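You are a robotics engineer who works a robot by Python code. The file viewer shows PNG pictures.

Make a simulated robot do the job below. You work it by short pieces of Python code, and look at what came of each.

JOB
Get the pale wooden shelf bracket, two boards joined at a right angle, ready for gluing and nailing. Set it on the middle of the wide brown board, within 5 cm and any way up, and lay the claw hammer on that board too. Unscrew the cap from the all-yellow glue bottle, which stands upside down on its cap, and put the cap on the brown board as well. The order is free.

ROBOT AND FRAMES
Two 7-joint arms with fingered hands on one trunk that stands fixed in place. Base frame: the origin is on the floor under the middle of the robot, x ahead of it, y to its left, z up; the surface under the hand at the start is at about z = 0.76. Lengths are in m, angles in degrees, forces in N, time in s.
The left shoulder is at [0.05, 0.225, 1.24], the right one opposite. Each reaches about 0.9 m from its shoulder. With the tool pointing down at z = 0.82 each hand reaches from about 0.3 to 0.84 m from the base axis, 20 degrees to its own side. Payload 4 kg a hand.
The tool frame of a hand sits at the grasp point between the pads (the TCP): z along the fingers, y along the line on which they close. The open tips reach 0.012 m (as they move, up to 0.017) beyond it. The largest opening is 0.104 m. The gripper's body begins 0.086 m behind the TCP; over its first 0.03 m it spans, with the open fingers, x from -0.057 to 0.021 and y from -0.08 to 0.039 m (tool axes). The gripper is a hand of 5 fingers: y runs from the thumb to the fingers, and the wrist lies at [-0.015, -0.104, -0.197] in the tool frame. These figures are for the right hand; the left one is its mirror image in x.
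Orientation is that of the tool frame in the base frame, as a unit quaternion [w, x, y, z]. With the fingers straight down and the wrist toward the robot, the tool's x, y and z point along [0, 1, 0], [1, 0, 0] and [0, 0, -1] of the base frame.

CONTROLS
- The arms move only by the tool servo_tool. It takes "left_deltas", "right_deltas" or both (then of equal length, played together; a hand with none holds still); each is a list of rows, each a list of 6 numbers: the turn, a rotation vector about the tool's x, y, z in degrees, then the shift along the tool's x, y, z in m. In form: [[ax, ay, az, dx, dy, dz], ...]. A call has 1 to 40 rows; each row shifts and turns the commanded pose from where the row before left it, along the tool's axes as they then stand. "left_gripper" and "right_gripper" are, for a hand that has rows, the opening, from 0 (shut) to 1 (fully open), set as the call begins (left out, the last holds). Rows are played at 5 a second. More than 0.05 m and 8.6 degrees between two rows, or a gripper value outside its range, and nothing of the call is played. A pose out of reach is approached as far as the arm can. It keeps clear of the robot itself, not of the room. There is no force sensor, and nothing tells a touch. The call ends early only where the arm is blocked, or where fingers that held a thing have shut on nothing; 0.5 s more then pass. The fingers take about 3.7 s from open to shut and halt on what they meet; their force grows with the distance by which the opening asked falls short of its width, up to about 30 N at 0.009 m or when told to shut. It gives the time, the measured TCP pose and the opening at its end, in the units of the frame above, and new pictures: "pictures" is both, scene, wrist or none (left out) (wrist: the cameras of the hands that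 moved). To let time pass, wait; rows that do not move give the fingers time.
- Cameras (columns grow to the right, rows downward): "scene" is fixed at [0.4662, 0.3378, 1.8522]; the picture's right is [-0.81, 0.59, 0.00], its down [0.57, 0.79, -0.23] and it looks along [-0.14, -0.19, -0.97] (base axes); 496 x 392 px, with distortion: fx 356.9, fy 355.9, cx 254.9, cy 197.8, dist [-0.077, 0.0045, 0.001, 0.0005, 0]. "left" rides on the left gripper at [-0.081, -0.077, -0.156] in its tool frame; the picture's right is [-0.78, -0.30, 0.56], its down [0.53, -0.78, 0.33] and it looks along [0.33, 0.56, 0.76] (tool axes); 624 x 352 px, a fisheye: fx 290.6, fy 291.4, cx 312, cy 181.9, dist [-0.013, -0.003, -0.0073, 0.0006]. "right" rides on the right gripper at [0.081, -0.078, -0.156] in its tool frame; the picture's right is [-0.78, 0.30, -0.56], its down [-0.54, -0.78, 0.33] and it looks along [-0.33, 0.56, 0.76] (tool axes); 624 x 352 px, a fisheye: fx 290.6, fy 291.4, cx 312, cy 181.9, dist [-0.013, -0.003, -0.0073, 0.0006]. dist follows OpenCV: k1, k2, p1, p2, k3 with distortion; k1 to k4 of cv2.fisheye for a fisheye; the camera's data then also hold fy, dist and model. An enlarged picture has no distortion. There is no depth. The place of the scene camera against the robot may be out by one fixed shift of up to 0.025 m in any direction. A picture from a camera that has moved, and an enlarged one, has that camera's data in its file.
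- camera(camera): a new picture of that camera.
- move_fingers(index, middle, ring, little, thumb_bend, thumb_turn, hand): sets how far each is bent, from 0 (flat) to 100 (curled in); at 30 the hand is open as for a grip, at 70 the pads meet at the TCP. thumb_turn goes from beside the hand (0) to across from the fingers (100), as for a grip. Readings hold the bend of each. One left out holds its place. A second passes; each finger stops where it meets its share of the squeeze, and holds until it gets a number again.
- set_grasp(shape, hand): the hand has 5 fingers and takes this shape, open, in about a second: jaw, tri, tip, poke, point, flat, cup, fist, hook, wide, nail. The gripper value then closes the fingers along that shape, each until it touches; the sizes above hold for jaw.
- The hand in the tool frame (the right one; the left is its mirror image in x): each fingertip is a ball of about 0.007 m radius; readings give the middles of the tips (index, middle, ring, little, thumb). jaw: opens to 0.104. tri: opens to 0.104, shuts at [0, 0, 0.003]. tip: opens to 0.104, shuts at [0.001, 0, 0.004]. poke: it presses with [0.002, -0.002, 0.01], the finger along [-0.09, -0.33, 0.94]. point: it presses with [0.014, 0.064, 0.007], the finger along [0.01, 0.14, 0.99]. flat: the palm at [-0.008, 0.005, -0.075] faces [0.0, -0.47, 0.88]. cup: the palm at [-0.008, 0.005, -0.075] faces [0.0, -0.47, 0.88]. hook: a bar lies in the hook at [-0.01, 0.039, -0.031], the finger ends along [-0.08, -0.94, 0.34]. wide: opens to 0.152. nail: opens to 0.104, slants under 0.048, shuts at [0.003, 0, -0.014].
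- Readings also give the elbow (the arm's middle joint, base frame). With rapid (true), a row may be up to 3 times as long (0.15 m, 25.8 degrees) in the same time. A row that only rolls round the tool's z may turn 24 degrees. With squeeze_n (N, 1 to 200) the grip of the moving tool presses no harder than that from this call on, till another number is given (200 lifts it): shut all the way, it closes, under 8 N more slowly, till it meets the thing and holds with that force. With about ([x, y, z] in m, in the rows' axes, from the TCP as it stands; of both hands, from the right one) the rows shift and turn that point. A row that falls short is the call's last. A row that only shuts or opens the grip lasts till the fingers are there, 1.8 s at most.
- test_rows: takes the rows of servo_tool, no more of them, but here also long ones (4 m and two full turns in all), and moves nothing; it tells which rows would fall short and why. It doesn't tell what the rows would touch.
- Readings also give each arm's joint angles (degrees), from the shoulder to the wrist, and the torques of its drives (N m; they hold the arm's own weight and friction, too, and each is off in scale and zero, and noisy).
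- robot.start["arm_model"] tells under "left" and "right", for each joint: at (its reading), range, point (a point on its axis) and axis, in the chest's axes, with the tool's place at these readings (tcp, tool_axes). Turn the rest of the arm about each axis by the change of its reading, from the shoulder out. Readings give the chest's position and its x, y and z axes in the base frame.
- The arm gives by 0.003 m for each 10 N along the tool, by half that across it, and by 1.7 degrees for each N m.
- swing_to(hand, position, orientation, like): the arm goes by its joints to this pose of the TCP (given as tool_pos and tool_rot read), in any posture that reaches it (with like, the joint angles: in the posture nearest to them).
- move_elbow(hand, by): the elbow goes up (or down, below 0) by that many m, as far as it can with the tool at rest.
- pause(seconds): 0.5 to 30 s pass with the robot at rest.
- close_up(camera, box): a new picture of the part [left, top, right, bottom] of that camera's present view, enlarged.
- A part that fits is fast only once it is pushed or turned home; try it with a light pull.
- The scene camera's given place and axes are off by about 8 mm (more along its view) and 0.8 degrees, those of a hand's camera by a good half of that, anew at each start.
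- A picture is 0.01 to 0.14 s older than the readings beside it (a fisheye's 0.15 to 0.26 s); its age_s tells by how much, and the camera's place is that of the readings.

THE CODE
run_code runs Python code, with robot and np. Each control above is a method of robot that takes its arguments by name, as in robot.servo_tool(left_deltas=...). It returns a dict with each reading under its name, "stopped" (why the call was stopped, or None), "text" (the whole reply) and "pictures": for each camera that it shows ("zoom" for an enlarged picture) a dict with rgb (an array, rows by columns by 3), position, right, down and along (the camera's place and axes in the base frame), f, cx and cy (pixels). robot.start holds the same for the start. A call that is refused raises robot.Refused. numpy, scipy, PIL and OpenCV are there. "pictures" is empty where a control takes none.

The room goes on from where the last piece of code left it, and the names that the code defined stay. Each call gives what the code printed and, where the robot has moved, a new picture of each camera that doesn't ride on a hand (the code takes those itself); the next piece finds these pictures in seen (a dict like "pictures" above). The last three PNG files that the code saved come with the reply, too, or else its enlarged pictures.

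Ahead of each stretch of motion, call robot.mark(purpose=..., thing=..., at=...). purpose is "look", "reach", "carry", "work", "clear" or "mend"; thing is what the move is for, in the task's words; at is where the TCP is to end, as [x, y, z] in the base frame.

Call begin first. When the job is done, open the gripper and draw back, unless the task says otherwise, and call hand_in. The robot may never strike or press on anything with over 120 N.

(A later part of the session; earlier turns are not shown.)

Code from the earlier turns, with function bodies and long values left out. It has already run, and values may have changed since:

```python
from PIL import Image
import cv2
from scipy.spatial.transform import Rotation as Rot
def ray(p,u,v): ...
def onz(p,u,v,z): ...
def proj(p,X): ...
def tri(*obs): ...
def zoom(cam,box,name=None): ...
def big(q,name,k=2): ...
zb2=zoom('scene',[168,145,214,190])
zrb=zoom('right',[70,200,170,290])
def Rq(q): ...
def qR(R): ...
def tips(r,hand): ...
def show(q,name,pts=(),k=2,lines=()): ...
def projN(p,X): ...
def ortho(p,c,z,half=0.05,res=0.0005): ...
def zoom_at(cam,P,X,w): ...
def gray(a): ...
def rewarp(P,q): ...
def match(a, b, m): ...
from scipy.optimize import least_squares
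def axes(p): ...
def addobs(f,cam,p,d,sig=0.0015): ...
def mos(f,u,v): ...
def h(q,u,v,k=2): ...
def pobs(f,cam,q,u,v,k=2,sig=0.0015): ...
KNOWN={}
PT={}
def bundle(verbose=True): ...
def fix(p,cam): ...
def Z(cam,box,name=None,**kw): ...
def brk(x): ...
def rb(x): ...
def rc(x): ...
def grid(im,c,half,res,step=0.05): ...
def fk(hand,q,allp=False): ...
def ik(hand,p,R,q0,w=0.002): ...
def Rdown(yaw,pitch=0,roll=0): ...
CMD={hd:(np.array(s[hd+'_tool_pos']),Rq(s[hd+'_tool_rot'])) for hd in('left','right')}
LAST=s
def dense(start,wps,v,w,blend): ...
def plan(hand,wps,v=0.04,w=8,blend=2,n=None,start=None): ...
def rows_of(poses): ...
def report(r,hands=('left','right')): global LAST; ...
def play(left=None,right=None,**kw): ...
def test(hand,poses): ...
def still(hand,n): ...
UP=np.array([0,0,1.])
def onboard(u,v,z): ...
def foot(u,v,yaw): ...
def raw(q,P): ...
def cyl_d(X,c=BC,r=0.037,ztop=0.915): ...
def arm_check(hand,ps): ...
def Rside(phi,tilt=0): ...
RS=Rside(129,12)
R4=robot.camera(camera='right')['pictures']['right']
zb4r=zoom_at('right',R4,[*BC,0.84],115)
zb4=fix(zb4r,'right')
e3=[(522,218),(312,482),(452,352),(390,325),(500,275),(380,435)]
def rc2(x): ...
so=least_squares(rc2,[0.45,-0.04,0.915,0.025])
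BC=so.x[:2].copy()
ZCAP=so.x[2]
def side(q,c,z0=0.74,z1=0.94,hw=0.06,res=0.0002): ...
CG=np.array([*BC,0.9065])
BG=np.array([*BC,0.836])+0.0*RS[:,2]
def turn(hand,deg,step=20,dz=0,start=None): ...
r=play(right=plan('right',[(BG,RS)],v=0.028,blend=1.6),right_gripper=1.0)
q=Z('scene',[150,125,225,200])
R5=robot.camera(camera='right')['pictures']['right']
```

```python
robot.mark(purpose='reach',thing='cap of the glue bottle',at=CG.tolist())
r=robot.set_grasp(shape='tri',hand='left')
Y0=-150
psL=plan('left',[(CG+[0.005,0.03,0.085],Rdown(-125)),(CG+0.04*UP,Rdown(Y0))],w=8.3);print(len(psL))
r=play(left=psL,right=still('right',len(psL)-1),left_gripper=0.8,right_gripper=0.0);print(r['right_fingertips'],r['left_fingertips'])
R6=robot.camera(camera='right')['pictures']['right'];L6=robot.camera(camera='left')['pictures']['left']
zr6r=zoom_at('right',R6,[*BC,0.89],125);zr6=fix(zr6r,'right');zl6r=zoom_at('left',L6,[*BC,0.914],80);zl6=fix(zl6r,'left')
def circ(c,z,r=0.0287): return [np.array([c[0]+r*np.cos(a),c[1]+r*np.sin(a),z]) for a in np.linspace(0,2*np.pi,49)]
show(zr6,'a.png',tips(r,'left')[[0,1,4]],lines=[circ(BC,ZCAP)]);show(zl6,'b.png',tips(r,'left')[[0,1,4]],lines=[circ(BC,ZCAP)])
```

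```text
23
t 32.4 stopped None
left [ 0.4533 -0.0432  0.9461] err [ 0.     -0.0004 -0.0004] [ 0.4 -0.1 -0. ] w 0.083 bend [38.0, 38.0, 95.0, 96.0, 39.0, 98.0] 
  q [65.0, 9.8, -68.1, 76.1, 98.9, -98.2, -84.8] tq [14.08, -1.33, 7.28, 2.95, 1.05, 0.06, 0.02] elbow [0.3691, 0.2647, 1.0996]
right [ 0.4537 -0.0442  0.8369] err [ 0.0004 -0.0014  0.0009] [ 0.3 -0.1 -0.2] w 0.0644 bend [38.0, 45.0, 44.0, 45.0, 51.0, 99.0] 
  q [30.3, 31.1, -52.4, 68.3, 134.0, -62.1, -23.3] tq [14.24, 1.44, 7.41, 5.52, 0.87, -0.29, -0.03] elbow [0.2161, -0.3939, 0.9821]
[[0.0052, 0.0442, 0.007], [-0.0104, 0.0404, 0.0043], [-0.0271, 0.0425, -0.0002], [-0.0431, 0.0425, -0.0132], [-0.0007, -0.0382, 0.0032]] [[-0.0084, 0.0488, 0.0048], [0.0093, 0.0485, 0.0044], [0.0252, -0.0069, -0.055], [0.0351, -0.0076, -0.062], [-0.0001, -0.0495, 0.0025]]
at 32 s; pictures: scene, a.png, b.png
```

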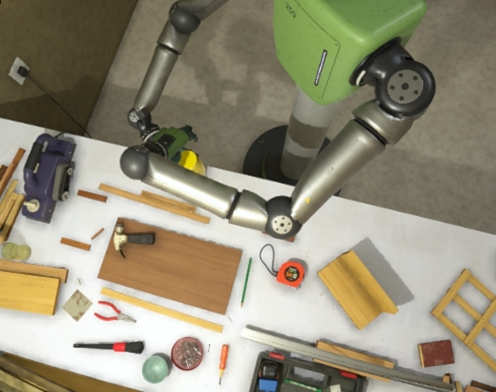

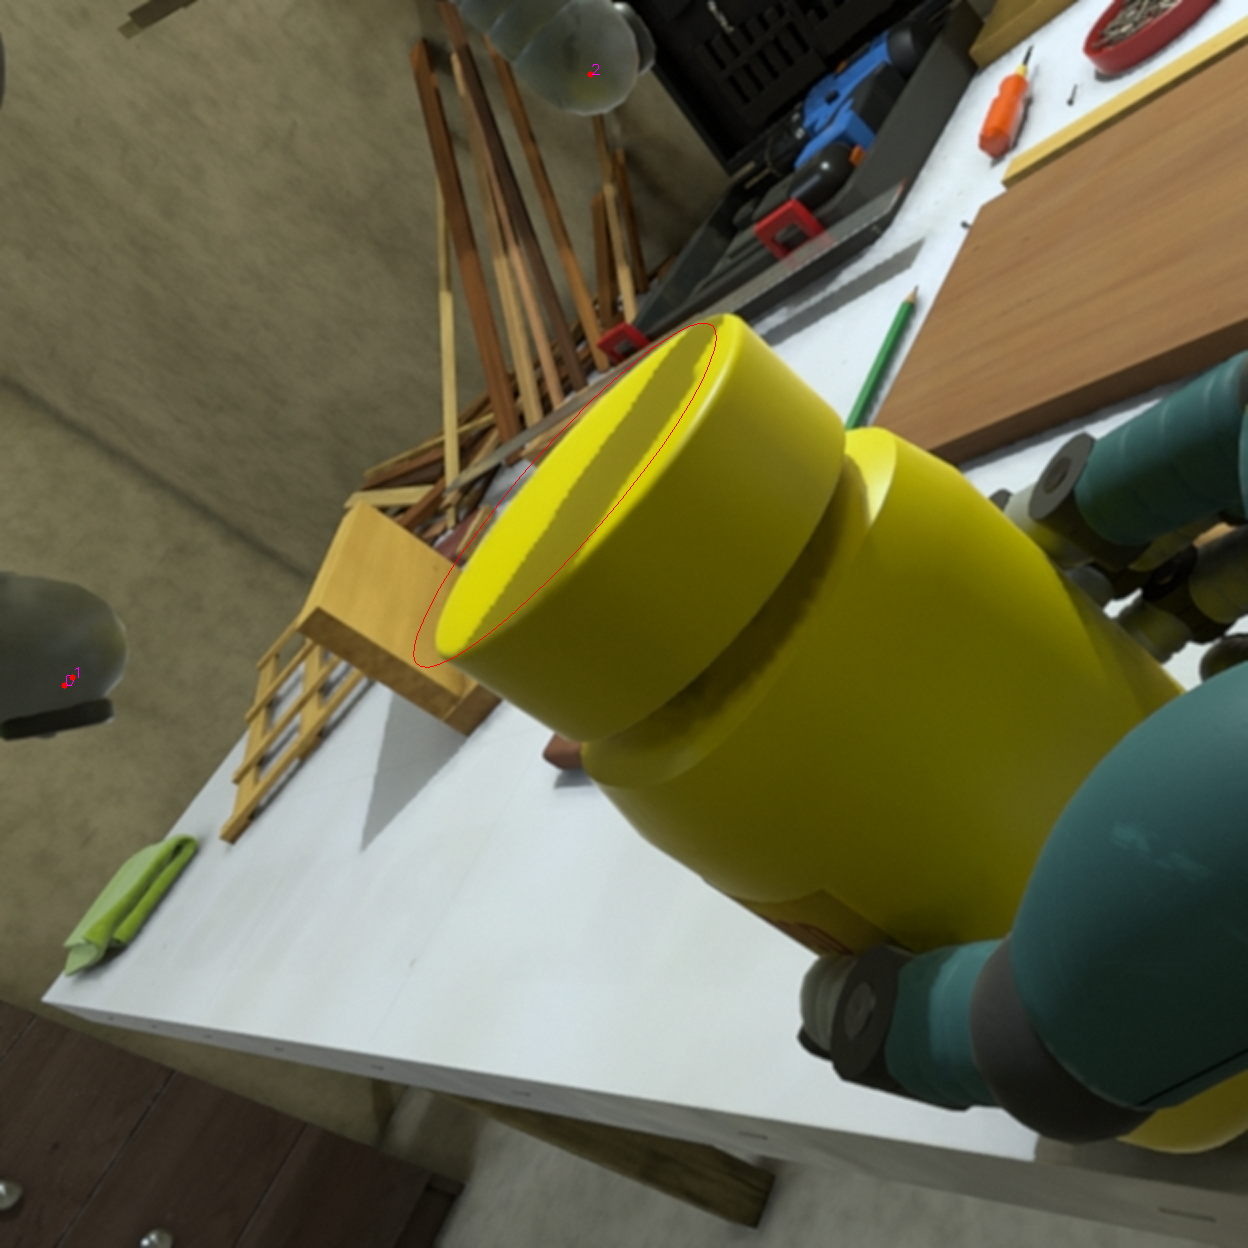

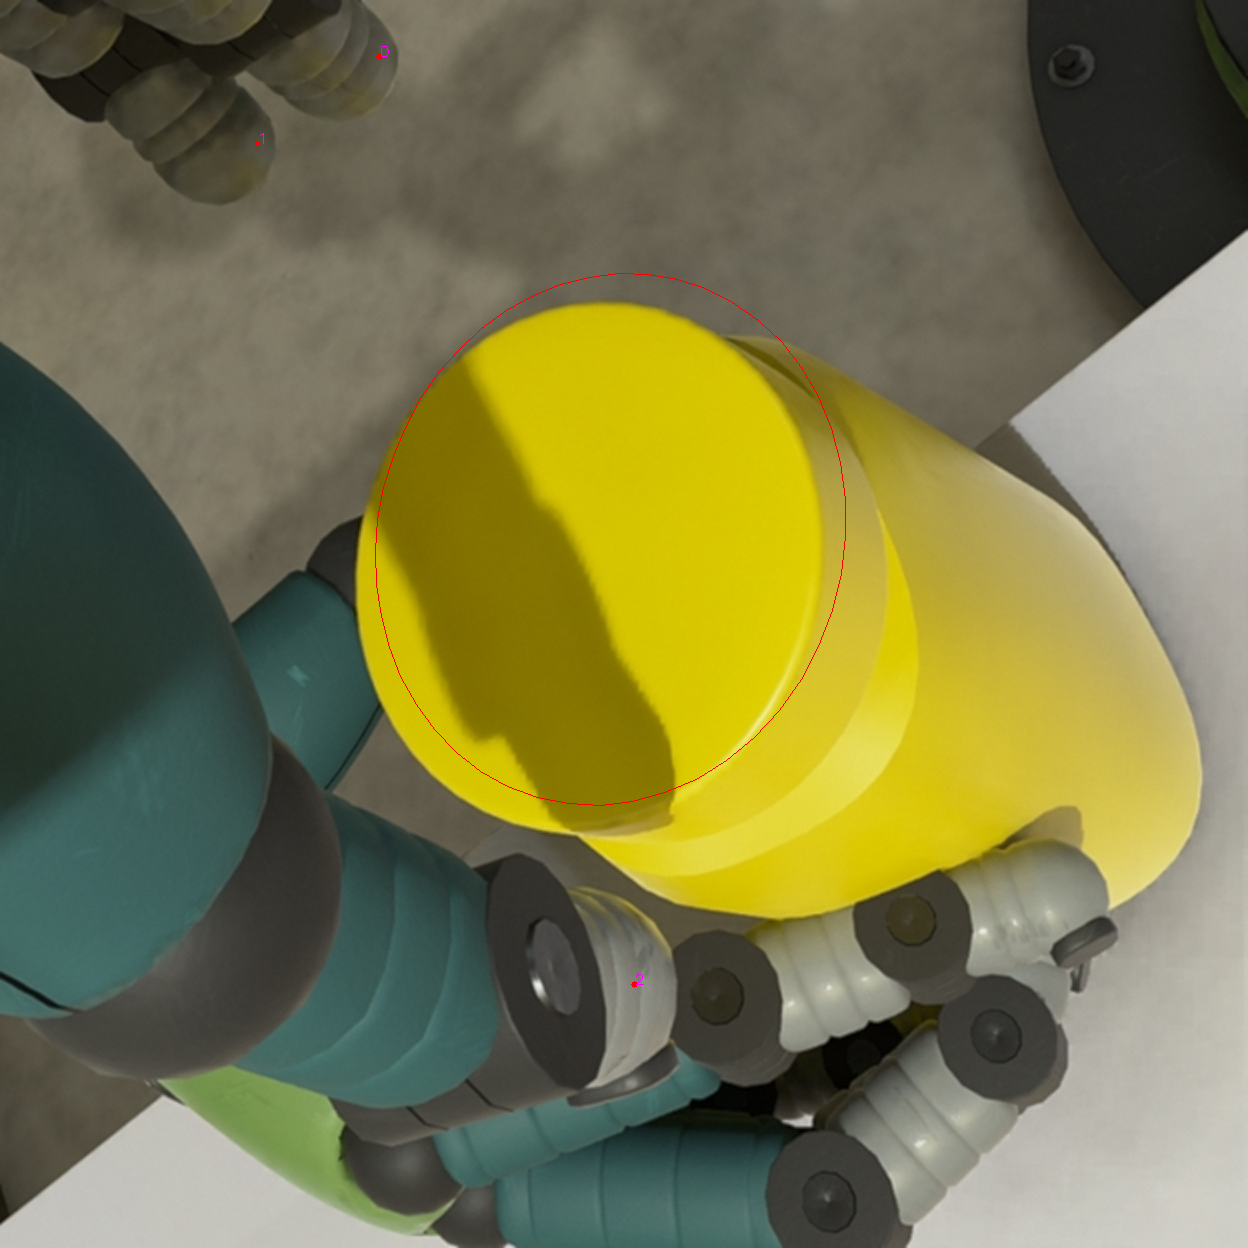

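```python
tl=np.array(LAST['left_tool_pos'])+np.array([[-0.0087,0.0487,0.0043],[0.0093,0.0487,0.0043],[0,-0.0495,0.0025]])@Rq(LAST['left_tool_rot']).T
for i in range(3):KNOWN['l6%d'%i]=tl[i]
KNOWN['r60']=tips(LAST,'right')[0]
pobs('l60','left',zl6r,340,63,sig=0.005);pobs('l61','left',zl6r,216,147,sig=0.005);pobs('l62','left',zl6r,603,972,sig=0.012);pobs('r60','left',zl6r,1057,890,sig=0.008)
bundle(False)
zr6=fix(zr6r,'right');zl6=fix(zl6r,'left')
e4=[(605,303),(357,585),(821,545),(585,835),(440,375),(760,365),(420,760),(740,750)]
e5=[(725,314),(440,645),(700,415),(578,562),(560,445),(640,495)]
def rc3(x): return [w*(np.linalg.norm(onz(*h(q,*uv),x[2])[:2]-x[:2])-0.0287) for q,e,w in((zl6,e4,1),(zr6,e5,0.3)) for uv in e]
so=least_squares(rc3,[0.45,-0.04,0.915]);print(so.x,so.fun)
print('thumb',tri(h(zl6,603,972),h(zr6,578,52)),tl[2]);print('middle',tri(h(zl6,216,147),h(zr6,55,643)),tl[1])
print('cap by right cam only',least_squares(lambda x:[np.min(np.linalg.norm(projN(zr6,np.array([[x[0]+0.0287*np.cos(a),x[1]+0.0287*np.sin(a),x[2]] for a in np.linspace(0,6.2832,2000)]))*2-.5-uv,axis=1)) for uv in e5+[(738,322),(448,656)]],so.x,diff_step=1e-4).x)
show(zl6,'b.png',tl,lines=[circ(so.x,so.x[2])]);CC=so.x.copy()
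zk5=Z('scene',[310,240,410,335],'a.png')
```

```text
scene [-0.0208  0.0097 -0.0104] [-0.4943 -0.1328  0.0971] sd [0.0037 0.0041 0.0026] [0.2136 0.2015 0.109 ]
left [ 0.0016  0.0045 -0.0018] [0.4236 0.1078 0.1295] sd [0.001  0.001  0.0012] [0.1741 0.173  0.0914]
right [0.0021 0.0012 0.0051] [-0.3213 -0.1708 -0.4282] sd [0.0009 0.0008 0.0007] [0.0918 0.1078 0.0917]
rms 0.6231812794985053 [('speck', 'scene', np.float64(3.6)), ('speck', 'left', np.float64(2.0)), ('speck', 'right', np.float64(2.1))]
[ 0.4556 -0.0428  0.9122] [-0.0003 -0.0001 -0.0002  0.0003 -0.      0.0004 -0.0002 -0.0005  0.0001
 -0.0004  0.     -0.0003 -0.0002 -0.0001]
thumb (array([ 0.4959, -0.0172,  0.9459]), [0.0012, 0.0012]) [ 0.4962 -0.0184  0.9438]
middle (array([ 0.4176, -0.075 ,  0.9441]), [0.0006, 0.0006]) [ 0.4158 -0.0756  0.9416]
cap by right cam only [ 0.4561 -0.0413  0.9119]
at 32 s; pictures: b.png, a.png
```

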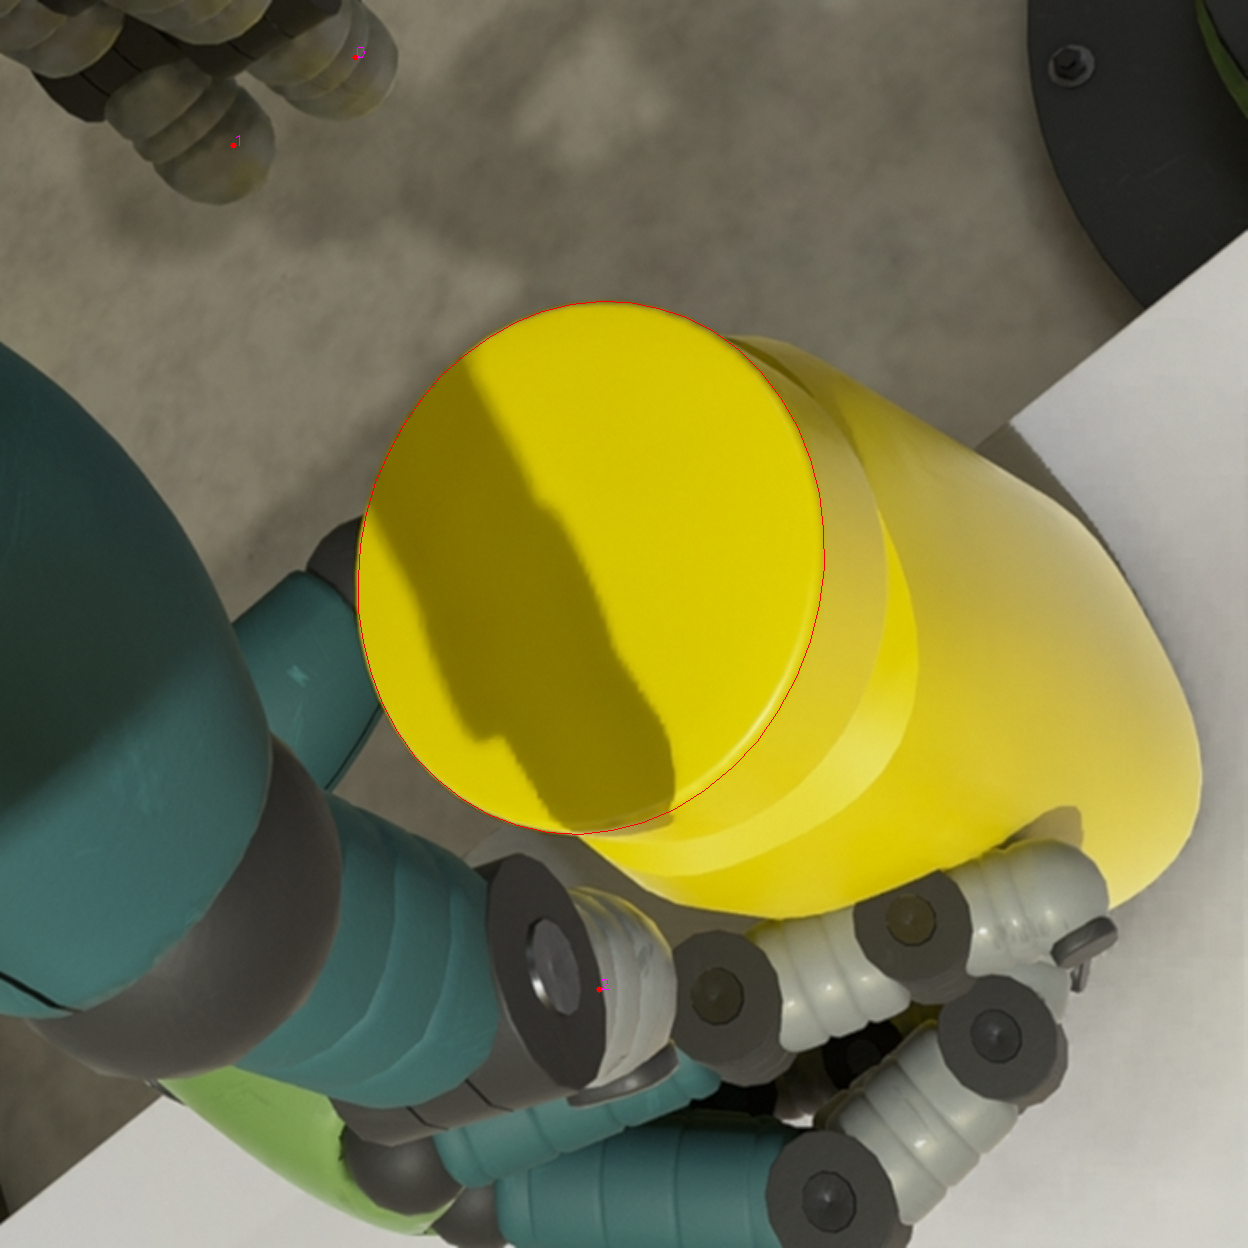

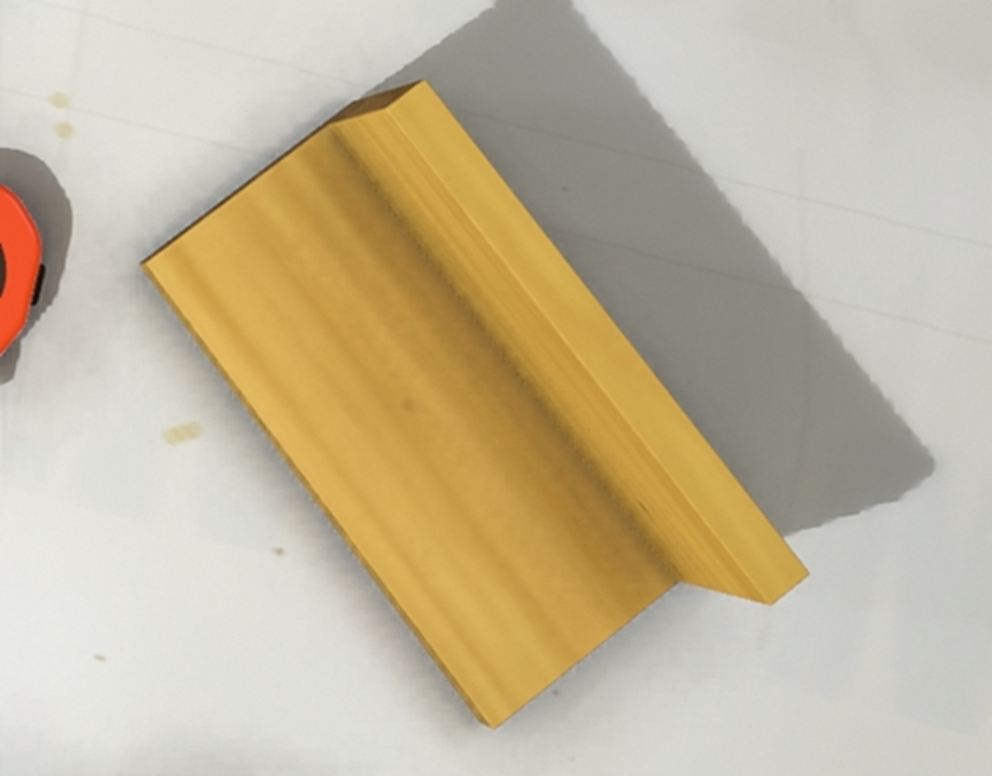

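```python
CG=np.array([0.4553,-0.0426,0.9042])
robot.mark(purpose='reach',thing='cap of the glue bottle',at=CG.tolist())
r=play(left=plan('left',[(CG,Rdown(Y0))],v=0.02,blend=1.4))
r=play(left=still('left',1),left_gripper=0.0);print(r['left_fingertips'])
def both(name=None):
    a=zoom_at('right',R6,[*BC,0.89],125);b=zoom('left',[240,120,450,330])
    im=np.hstack([a['rgb'],b['rgb']])
    if name:Image.fromarray(im).save(name)
    return im
i0=both('a.png')
if 0.048<r['left_grip_width']<0.06:
    robot.mark(purpose='work',thing='cap of the glue bottle',at=CG.tolist())
    r=play(left=turn('left',30,10,dz=0.0002));report(r,['right']);print(r['left_fingertips'],r['right_fingertips'])
    i1=both('b.png')
```

```text
t 33.5 stopped None
left [ 0.4555 -0.0442  0.9036] err [ 0.0002 -0.0016 -0.0006] [0.4 0.2 0.1] w 0.083 bend [38.0, 38.0, 95.0, 96.0, 39.0, 98.0] 
  q [61.8, 9.3, -69.6, 73.0, 95.9, -96.0, -88.8] tq [13.7, -2.74, 6.9, 2.94, 0.9, -0.02, -0.02] elbow [0.3621, 0.2635, 1.0794]
t 35.6 stopped None
left [ 0.4556 -0.0442  0.9037] err [ 0.0003 -0.0016 -0.0005] [0.4 0.  0.2] w 0.0439 bend [52.0, 52.0, 99.0, 100.0, 55.0, 100.0] 
  q [61.8, 9.3, -69.6, 73.1, 95.9, -95.9, -88.6] tq [13.66, -2.53, 7.12, 3.42, 1.18, -0.04, -0.04] elbow [0.3594, 0.2627, 1.0819]
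[[-0.0088, 0.0312, 0.0044], [0.0083, 0.0315, 0.0042], [0.0253, -0.0072, -0.061], [0.0359, -0.0072, -0.0669], [-0.001, -0.0342, 0.003]]
at 36 s; pictures: scene, a.png
```

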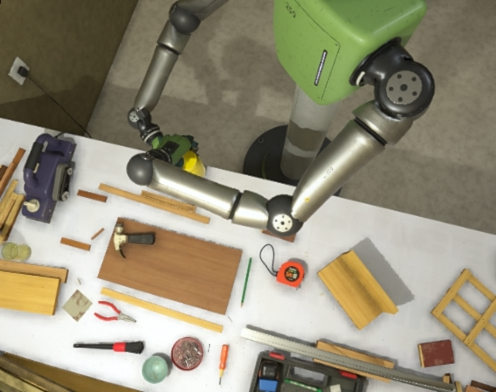

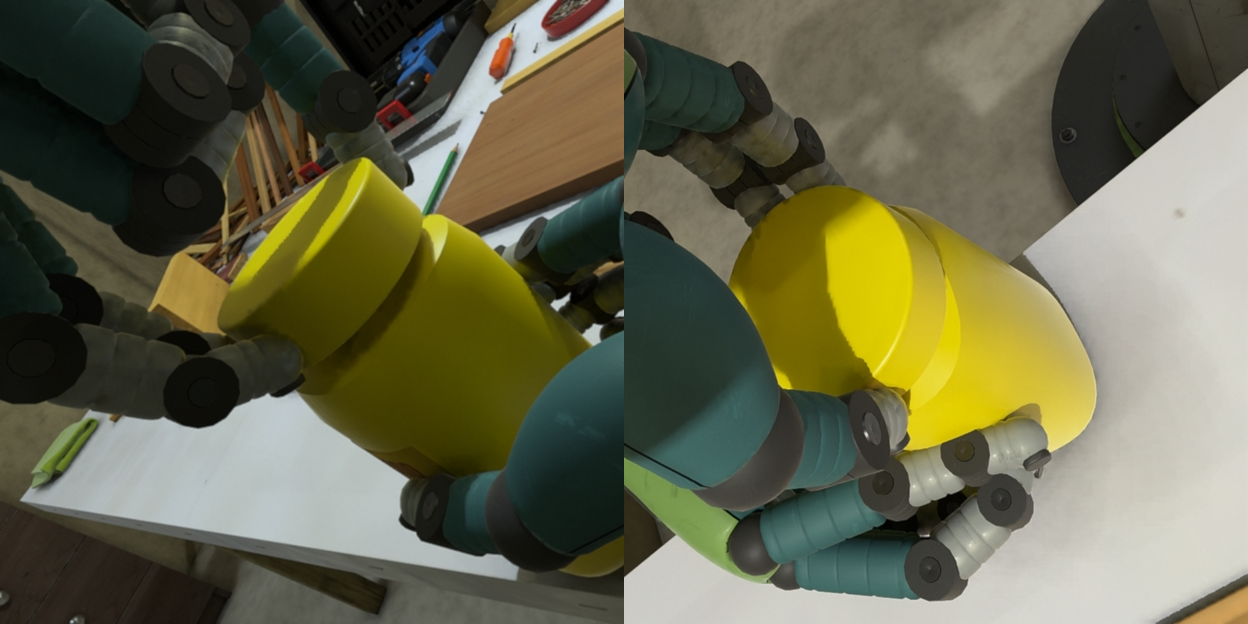

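```python
robot.mark(purpose='work',thing='cap of the glue bottle',at=CG.tolist())
r=play(left=turn('left',30,10,dz=0.0002));report(r,['right']);print(r['left_fingertips'],r['right_fingertips'])
i1=both();Image.fromarray(np.vstack([i0,i1])).save('a.png')
```

```text
t 36.9 stopped None
left [ 0.4536 -0.0446  0.903 ] err [-0.0017 -0.002  -0.0014] [-0.1  0.4 -1.7] w 0.0393 bend [54.0, 50.0, 100.0, 100.0, 58.0, 100.0] 
  q [57.3, 17.1, -66.6, 85.5, 90.6, -80.9, -62.4] tq [14.55, 0.0, 8.89, 1.9, -0.04, 1.72, 0.45] elbow [0.3402, 0.312, 1.0619]
t 36.9 stopped None
right [ 0.4546 -0.0451  0.838 ] err [ 0.0013 -0.0023  0.002 ] [0.3 0.2 1.4] w 0.0642 bend [38.0, 44.0, 44.0, 45.0, 53.0, 100.0] 
  q [31.4, 30.6, -52.9, 67.0, 133.9, -64.0, -23.3] tq [13.22, 1.09, 6.01, 5.04, 0.79, -0.21, -0.03] elbow [0.2191, -0.3881, 0.981]
[[-0.0107, 0.0284, 0.0032], [0.0058, 0.0316, 0.0037], [0.0252, -0.0056, -0.0662], [0.037, -0.0049, -0.0694], [0.0118, -0.0326, 0.0021]] [[0.0059, 0.0445, 0.0075], [-0.0096, 0.0394, 0.0052], [-0.0274, 0.0404, 0.0001], [-0.0431, 0.0425, -0.0132], [-0.0011, -0.0385, 0.0033]]
at 37 s; pictures: scene, a.png
```

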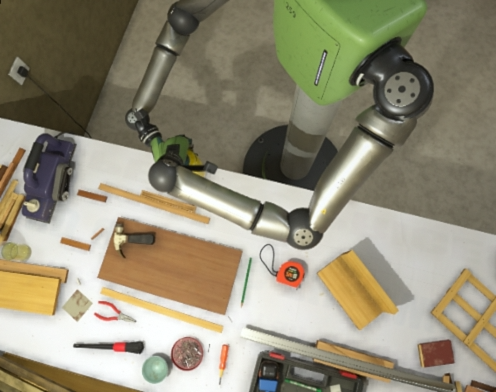

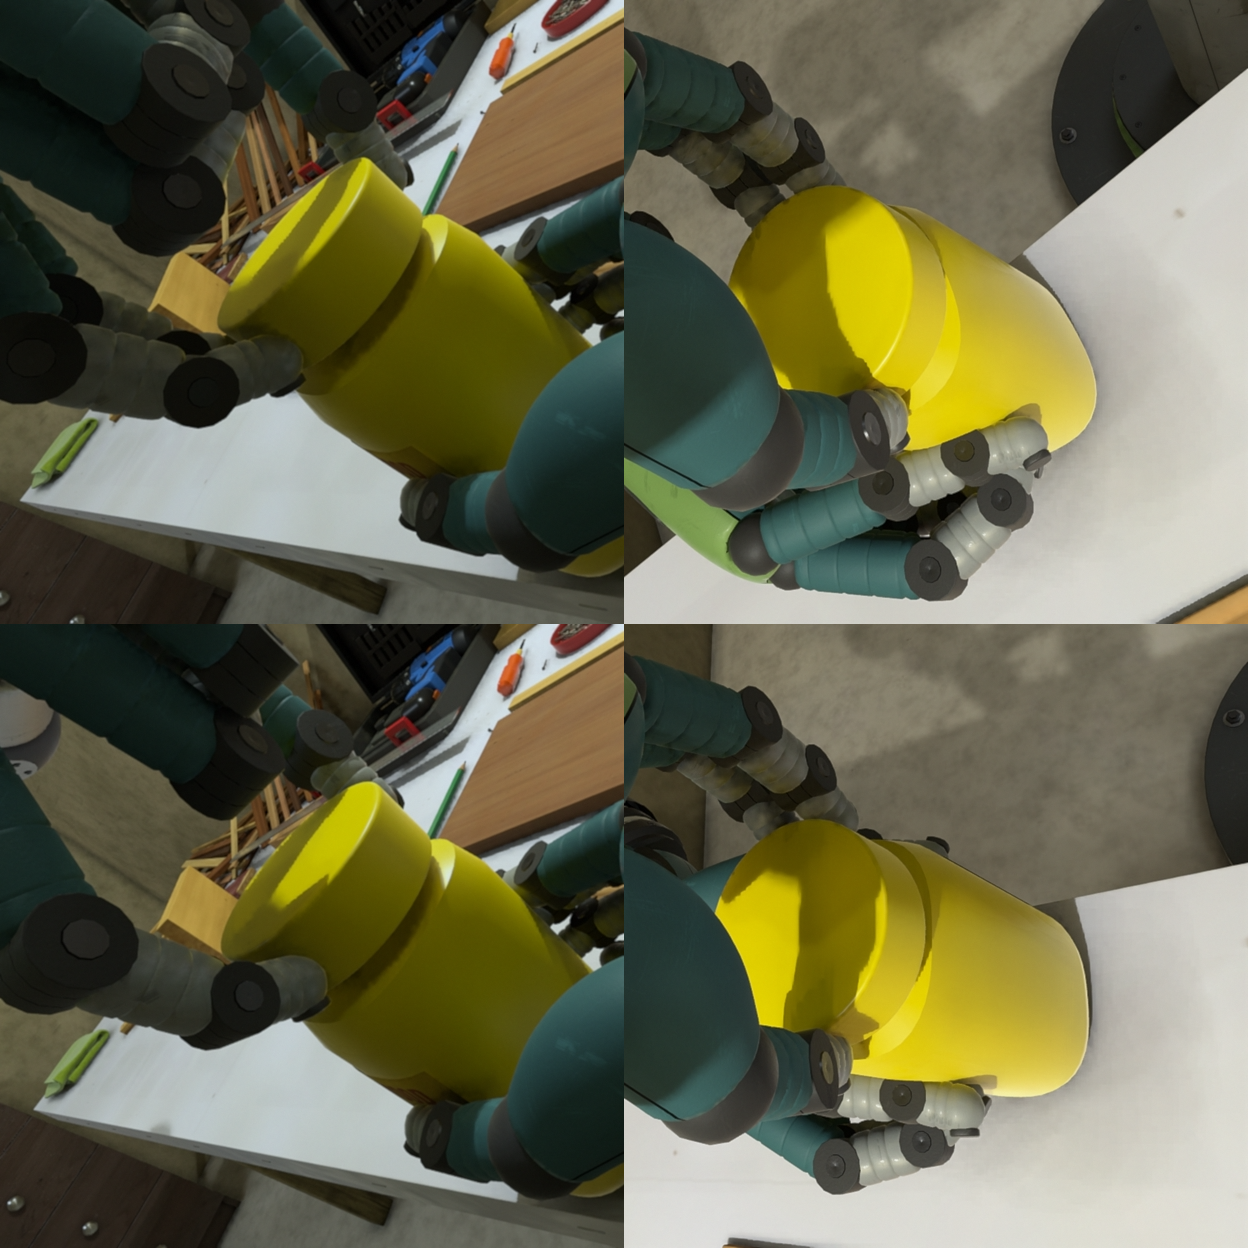

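```python
r=play(left=turn('left',18,9,dz=0.0001));report(r,['right']);print(r['left_fingertips'],r['right_fingertips'])
i2=both();Image.fromarray(np.vstack([i1,i2])).save('a.png')
```

```text
t 38.0 stopped None
left [ 0.4573 -0.0444  0.9044] err [ 0.002  -0.0018 -0.0001] [-0.1 -0.1  0.1] w 0.041 bend [52.0, 56.0, 100.0, 100.0, 55.0, 93.0] 
  q [54.4, 21.4, -65.6, 93.6, 81.4, -71.7, -41.9] tq [11.75, -1.43, 7.05, 4.16, 1.27, 0.5, 0.06] elbow [0.3257, 0.3338, 1.0511]
t 38.0 stopped None
right [ 0.4534 -0.0424  0.8368] err [0.0001 0.0004 0.0008] [ 0.2 -0.4  0.3] w 0.0638 bend [38.0, 45.0, 45.0, 45.0, 53.0, 99.0] 
  q [31.0, 31.4, -53.8, 68.3, 135.1, -61.9, -24.1] tq [15.43, 1.81, 8.58, 5.56, 1.37, 0.13, 0.22] elbow [0.2158, -0.3935, 0.9833]
[[-0.0063, 0.0305, 0.0034], [0.0106, 0.0255, 0.0025], [0.0252, -0.0056, -0.0662], [0.037, -0.0049, -0.0694], [-0.0138, -0.034, 0.0024]] [[0.0061, 0.0435, 0.0071], [-0.011, 0.0394, 0.0035], [-0.0282, 0.0403, -0.0004], [-0.0431, 0.0425, -0.0132], [0.001, -0.0378, 0.0029]]
at 38 s; pictures: scene, a.png
```

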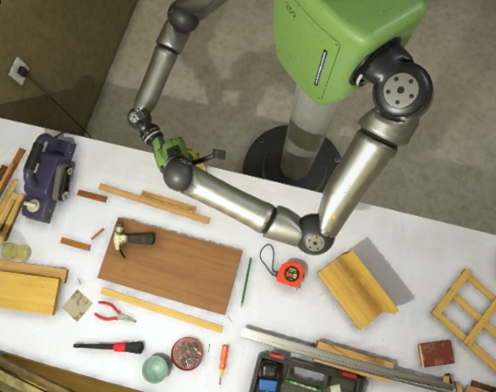

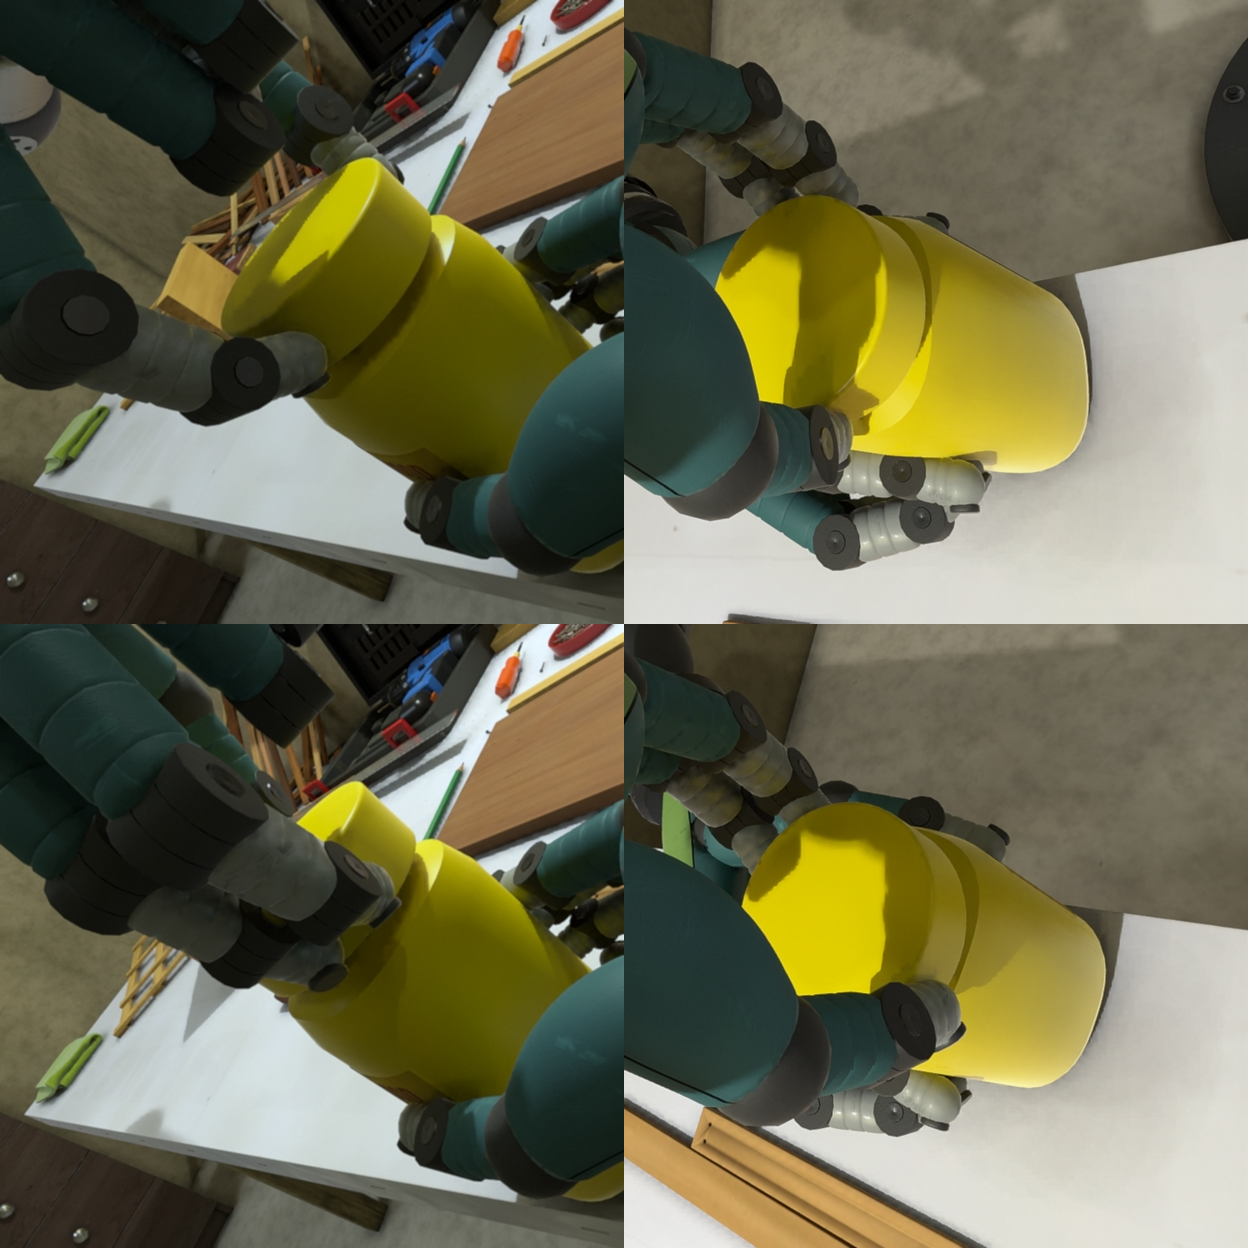

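```python
ps=turn('left',134,13,dz=0.0012);test('left',ps)
r=play(left=ps,left_gripper=0.0,squeeze_n=12);report(r,['right']);print(r['left_fingertips'],r['right_fingertips'])
i3=both();Image.fromarray(np.vstack([i2,i3])).save('a.png')
```

```text
every row is in reach
left fingertips at the last pose, as now bent (base frame): [[0.484, -0.033, 0.902], [0.471, -0.02, 0.903], [0.438, -0.025, 0.972], [0.431, -0.015, 0.976], [0.434, -0.073, 0.902]]
t 41.2 stopped None
left [ 0.4561 -0.044   0.9053] err [ 0.0008 -0.0014 -0.0004] [ 0.  -0.4  0. ] w 0.0488 bend [52.0, 52.0, 100.0, 100.0, 51.0, 99.0] 
  q [62.7, 6.3, -86.9, 102.1, 30.3, -115.1, 116.7] tq [11.33, -3.88, 7.06, 2.25, -0.52, 0.05, 0.01] elbow [0.3627, 0.2431, 1.0811]
t 41.2 stopped None
right [ 0.4536 -0.0435  0.8382] err [ 0.0003 -0.0007  0.0022] [ 0.1 -0.   0.3] w 0.0638 bend [38.0, 45.0, 45.0, 45.0, 53.0, 100.0] 
  q [31.1, 31.4, -53.9, 68.1, 135.2, -62.1, -23.8] tq [15.25, 0.77, 7.2, 6.03, 1.11, -0.33, 0.03] elbow [0.2183, -0.3916, 0.9847]
[[-0.0088, 0.0313, 0.0034], [0.0097, 0.031, 0.0038], [0.0252, -0.0056, -0.0662], [0.037, -0.0049, -0.0694], [-0.0008, -0.0354, 0.0034]] [[0.0061, 0.0435, 0.0071], [-0.011, 0.0394, 0.0035], [-0.0282, 0.0403, -0.0004], [-0.0431, 0.0425, -0.0132], [0.0003, -0.0386, 0.0025]]
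at 41 s; pictures: scene, a.png
```

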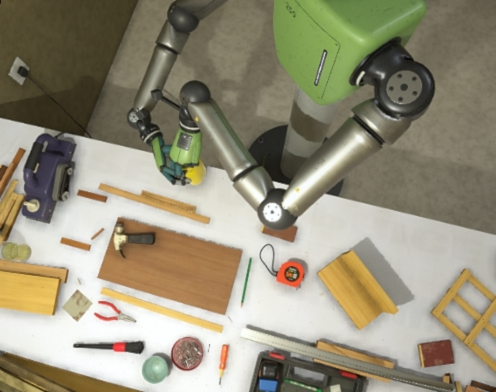

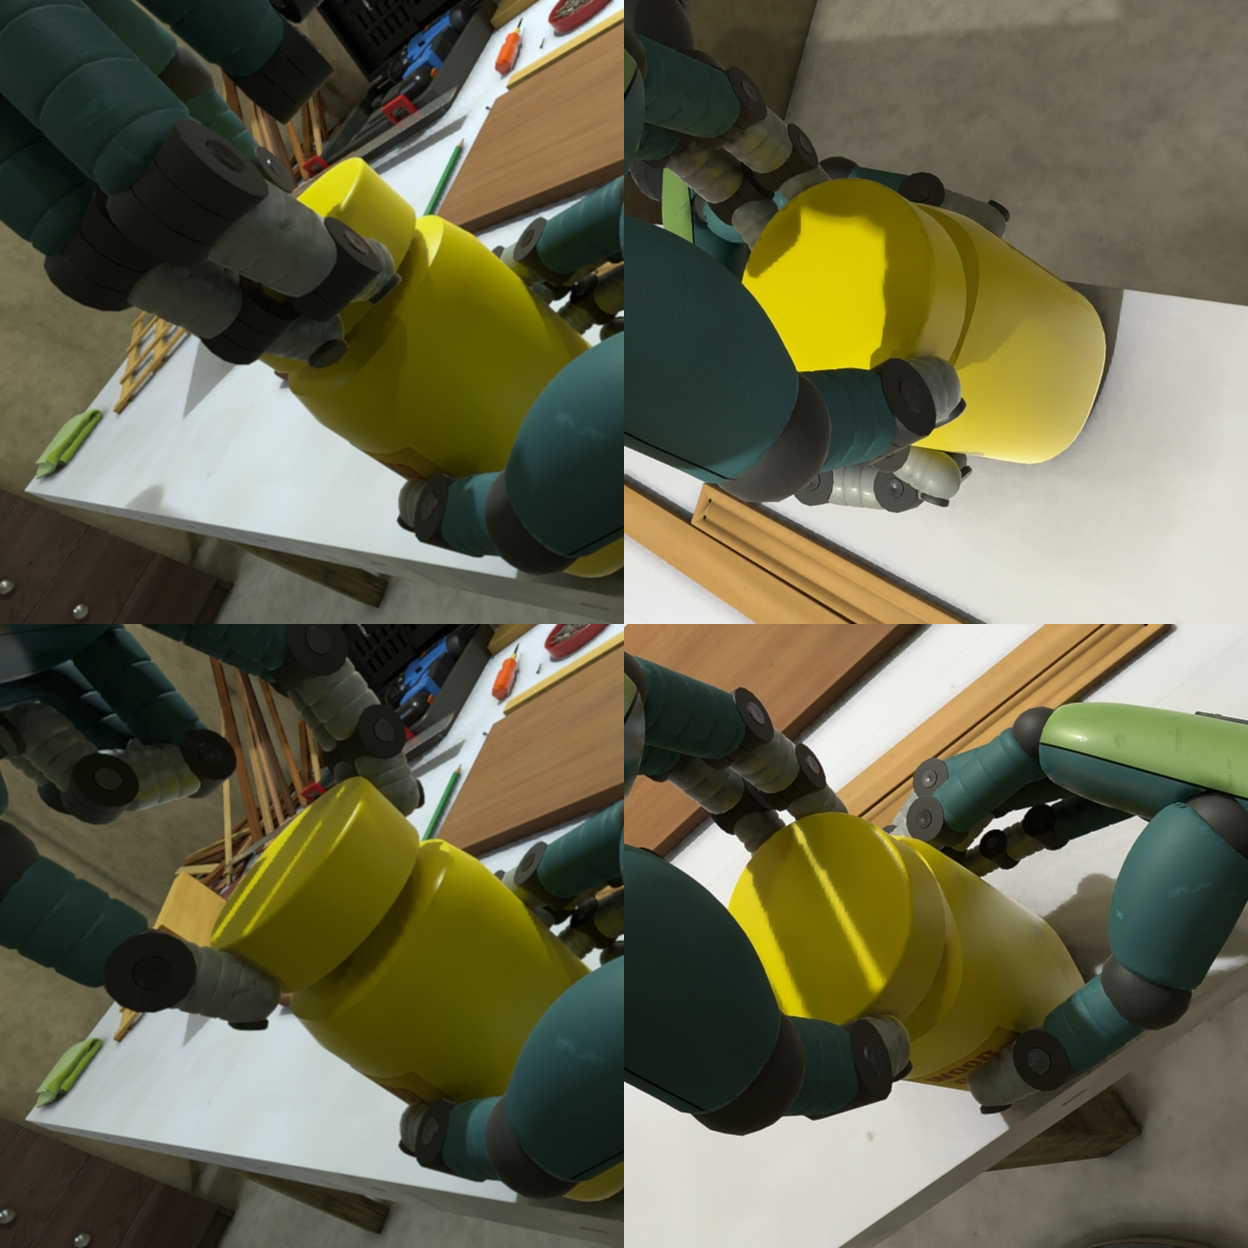

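```python
def sideshot(): return side(fix(zoom_at('right',R6,[*BC,0.895],85),'right'),CG[:2],0.86,0.94,0.04,0.00015)
sd0=side(zr6,CG[:2],0.86,0.94,0.04,0.00015);sd1=sideshot()
r=play(left=still('left',1),left_gripper=0.74)
r=play(left=turn('left',-182,21));print(r['left_fingertips'])
r=play(left=still('left',1),left_gripper=0.0,squeeze_n=12);print(r['left_fingertips'])
if 0.04<r['left_grip_width']<0.06:
    r=play(left=turn('left',180,15,dz=0.0015));report(r,['right']);print(r['left_fingertips'],r['right_fingertips'])
sd2=sideshot();Image.fromarray(np.hstack([sd0,sd1,sd2])).save('a.png');i4=both('b.png')
```

```text
view dir 98.85525026587179
view dir 99.47882139123772
t 42.9 stopped None
left [ 0.4563 -0.0443  0.9034] err [ 0.001  -0.0017 -0.0023] [ 0.1 -0.1 -0.1] w 0.0777 bend [40.0, 40.0, 96.0, 97.0, 40.0, 99.0] 
  q [62.7, 6.3, -86.9, 101.8, 30.5, -114.9, 116.5] tq [11.69, -2.63, 7.16, 2.64, -0.74, -0.53, -0.02] elbow [0.3627, 0.2431, 1.0811]
t 45.6 stopped None
left [ 0.4549 -0.0438  0.9052] err [-0.0004 -0.0012 -0.0005] [-0.3  0.  -0.3] w 0.0777 bend [40.0, 40.0, 95.0, 96.0, 40.0, 99.0] 
  q [75.7, 11.5, -91.4, 73.0, 115.3, -82.1, -93.1] tq [14.17, -1.64, 7.78, 1.37, 0.99, -0.28, 0.02] elbow [0.3863, 0.276, 1.1543]
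[[-0.0091, 0.0446, 0.0038], [0.009, 0.0454, 0.0042], [0.0249, -0.0071, -0.0551], [0.0353, -0.0096, -0.0619], [0.0001, -0.0466, 0.0031]]
t 47.7 stopped None
left [ 0.4548 -0.0437  0.9048] err [-0.0005 -0.0011 -0.0009] [ 0.1  0.1 -0.1] w 0.0496 bend [51.0, 52.0, 99.0, 100.0, 50.0, 100.0] 
  q [75.7, 11.5, -91.5, 73.0, 115.2, -82.0, -92.9] tq [14.89, -1.43, 7.94, 1.77, 1.03, -0.13, 0.03] elbow [0.3863, 0.276, 1.1543]
[[-0.009, 0.0323, 0.0048], [0.0091, 0.031, 0.0038], [0.0251, -0.0071, -0.0608], [0.0359, -0.0076, -0.0671], [0.0005, -0.0337, 0.0034]]
t 50.8 stopped None
left [ 0.4548 -0.0419  0.9061] err [-0.0005  0.0007 -0.0011] [-0.1 -0.2 -0.2] w 0.0493 bend [51.0, 52.0, 100.0, 100.0, 51.0, 100.0] 
  q [65.7, 7.1, -89.7, 103.0, 33.5, -112.5, 117.7] tq [11.36, -2.97, 7.78, 2.2, -0.93, 0.29, 0.03] elbow [0.3722, 0.2485, 1.0982]
t 50.8 stopped None
right [ 0.4554 -0.0435  0.8372] err [ 0.0021 -0.0007  0.0012] [0.1 0.  0. ] w 0.0636 bend [38.0, 45.0, 45.0, 45.0, 53.0, 100.0] 
  q [31.1, 31.4, -53.8, 68.1, 135.2, -62.0, -23.7] tq [14.73, 0.01, 6.58, 6.28, 0.94, -0.48, 0.03] elbow [0.22, -0.3979, 0.9792]
[[-0.0075, 0.0324, 0.0038], [0.0091, 0.031, 0.0038], [0.0252, -0.0041, -0.065], [0.0367, -0.0066, -0.0708], [0.0005, -0.0337, 0.0034]] [[0.0057, 0.0426, 0.0069], [-0.0113, 0.0401, 0.0044], [-0.0279, 0.0397, 0.0007], [-0.0431, 0.0425, -0.0132], [0.0003, -0.0386, 0.0025]]
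view dir 99.1793769290725
at 51 s; pictures: scene, a.png, b.png
```

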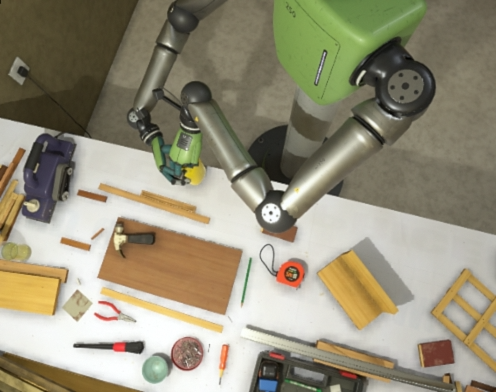

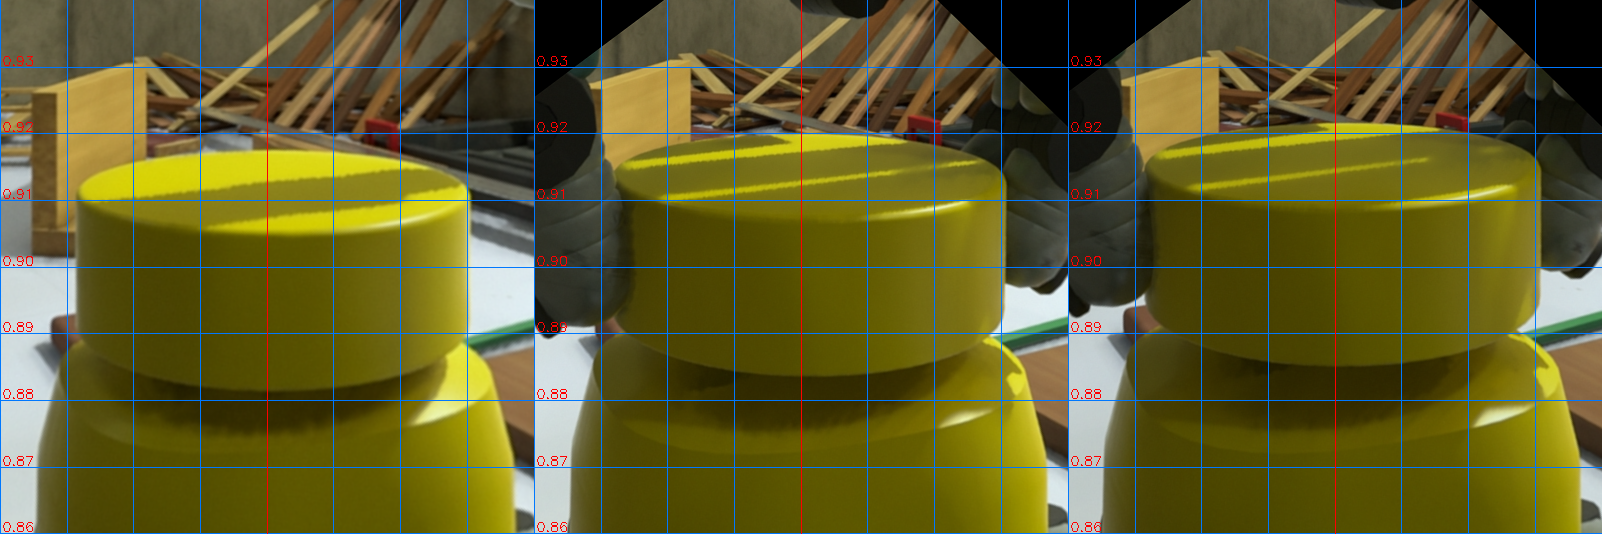

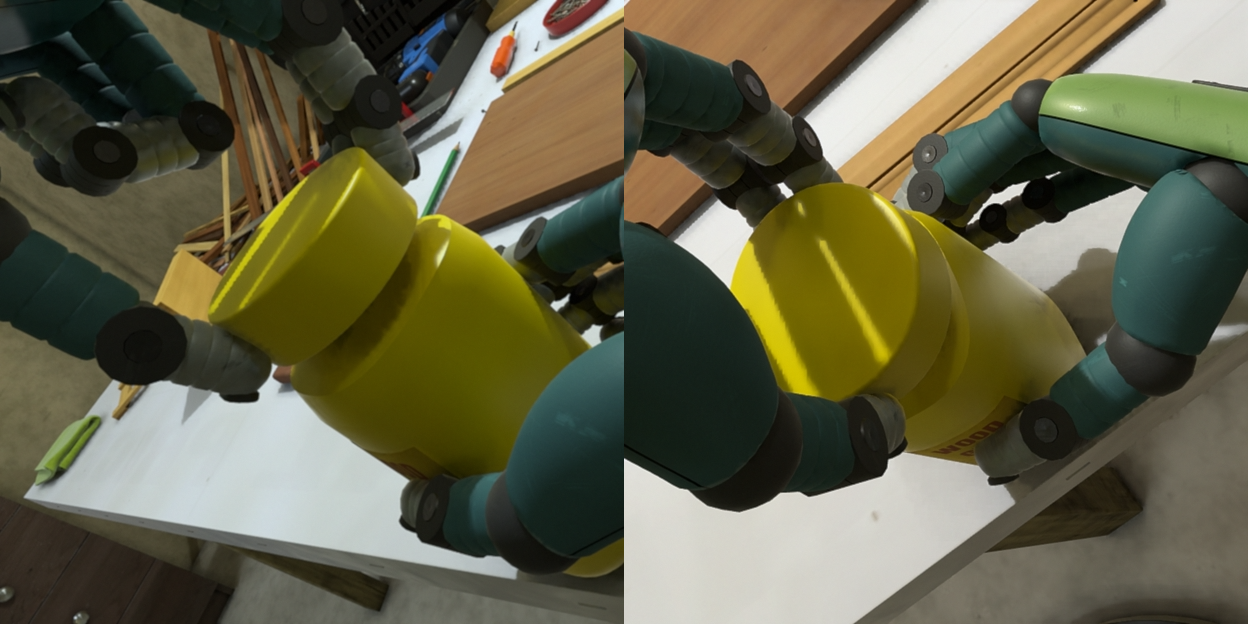

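```python
p,R=CMD['left']
r=play(left=plan('left',[(p+0.0045*UP,R)],v=0.003,blend=0.5));report(r,['right']);print(r['left_fingertips'],r['right_fingertips'])
sd3=sideshot();Image.fromarray(np.hstack([sd2,sd3])).save('a.png');i5=both();Image.fromarray(np.vstack([i4,i5])).save('b.png')
```

```text
t 51.6 stopped None
left [ 0.4546 -0.0413  0.9105] err [-0.0007  0.0013 -0.0012] [ 0.   0.  -0.3] w 0.0493 bend [51.0, 52.0, 100.0, 100.0, 51.0, 100.0] 
  q [68.6, 7.1, -91.8, 103.2, 37.0, -111.3, 119.9] tq [11.91, -2.04, 8.02, 2.31, -0.67, -0.53, -0.04] elbow [0.3783, 0.2473, 1.1108]
t 51.6 stopped None
right [ 0.4541 -0.0427  0.8379] err [0.0008 0.0001 0.0019] [ 0.2 -0.1  0.2] w 0.0636 bend [38.0, 45.0, 45.0, 45.0, 53.0, 99.0] 
  q [31.1, 31.4, -53.8, 68.2, 135.1, -61.9, -23.8] tq [14.13, 1.18, 7.32, 6.0, 1.01, -0.4, 0.02] elbow [0.22, -0.3979, 0.9792]
[[-0.0075, 0.0324, 0.0038], [0.0091, 0.031, 0.0038], [0.0252, -0.0041, -0.065], [0.0367, -0.0066, -0.0708], [-0.001, -0.0342, 0.003]] [[0.0051, 0.0432, 0.0076], [-0.0112, 0.0387, 0.0039], [-0.0279, 0.0397, 0.0007], [-0.0431, 0.0425, -0.0132], [0.0003, -0.0386, 0.0025]]
view dir 99.26341190053027
at 52 s; pictures: scene, a.png, b.png
```

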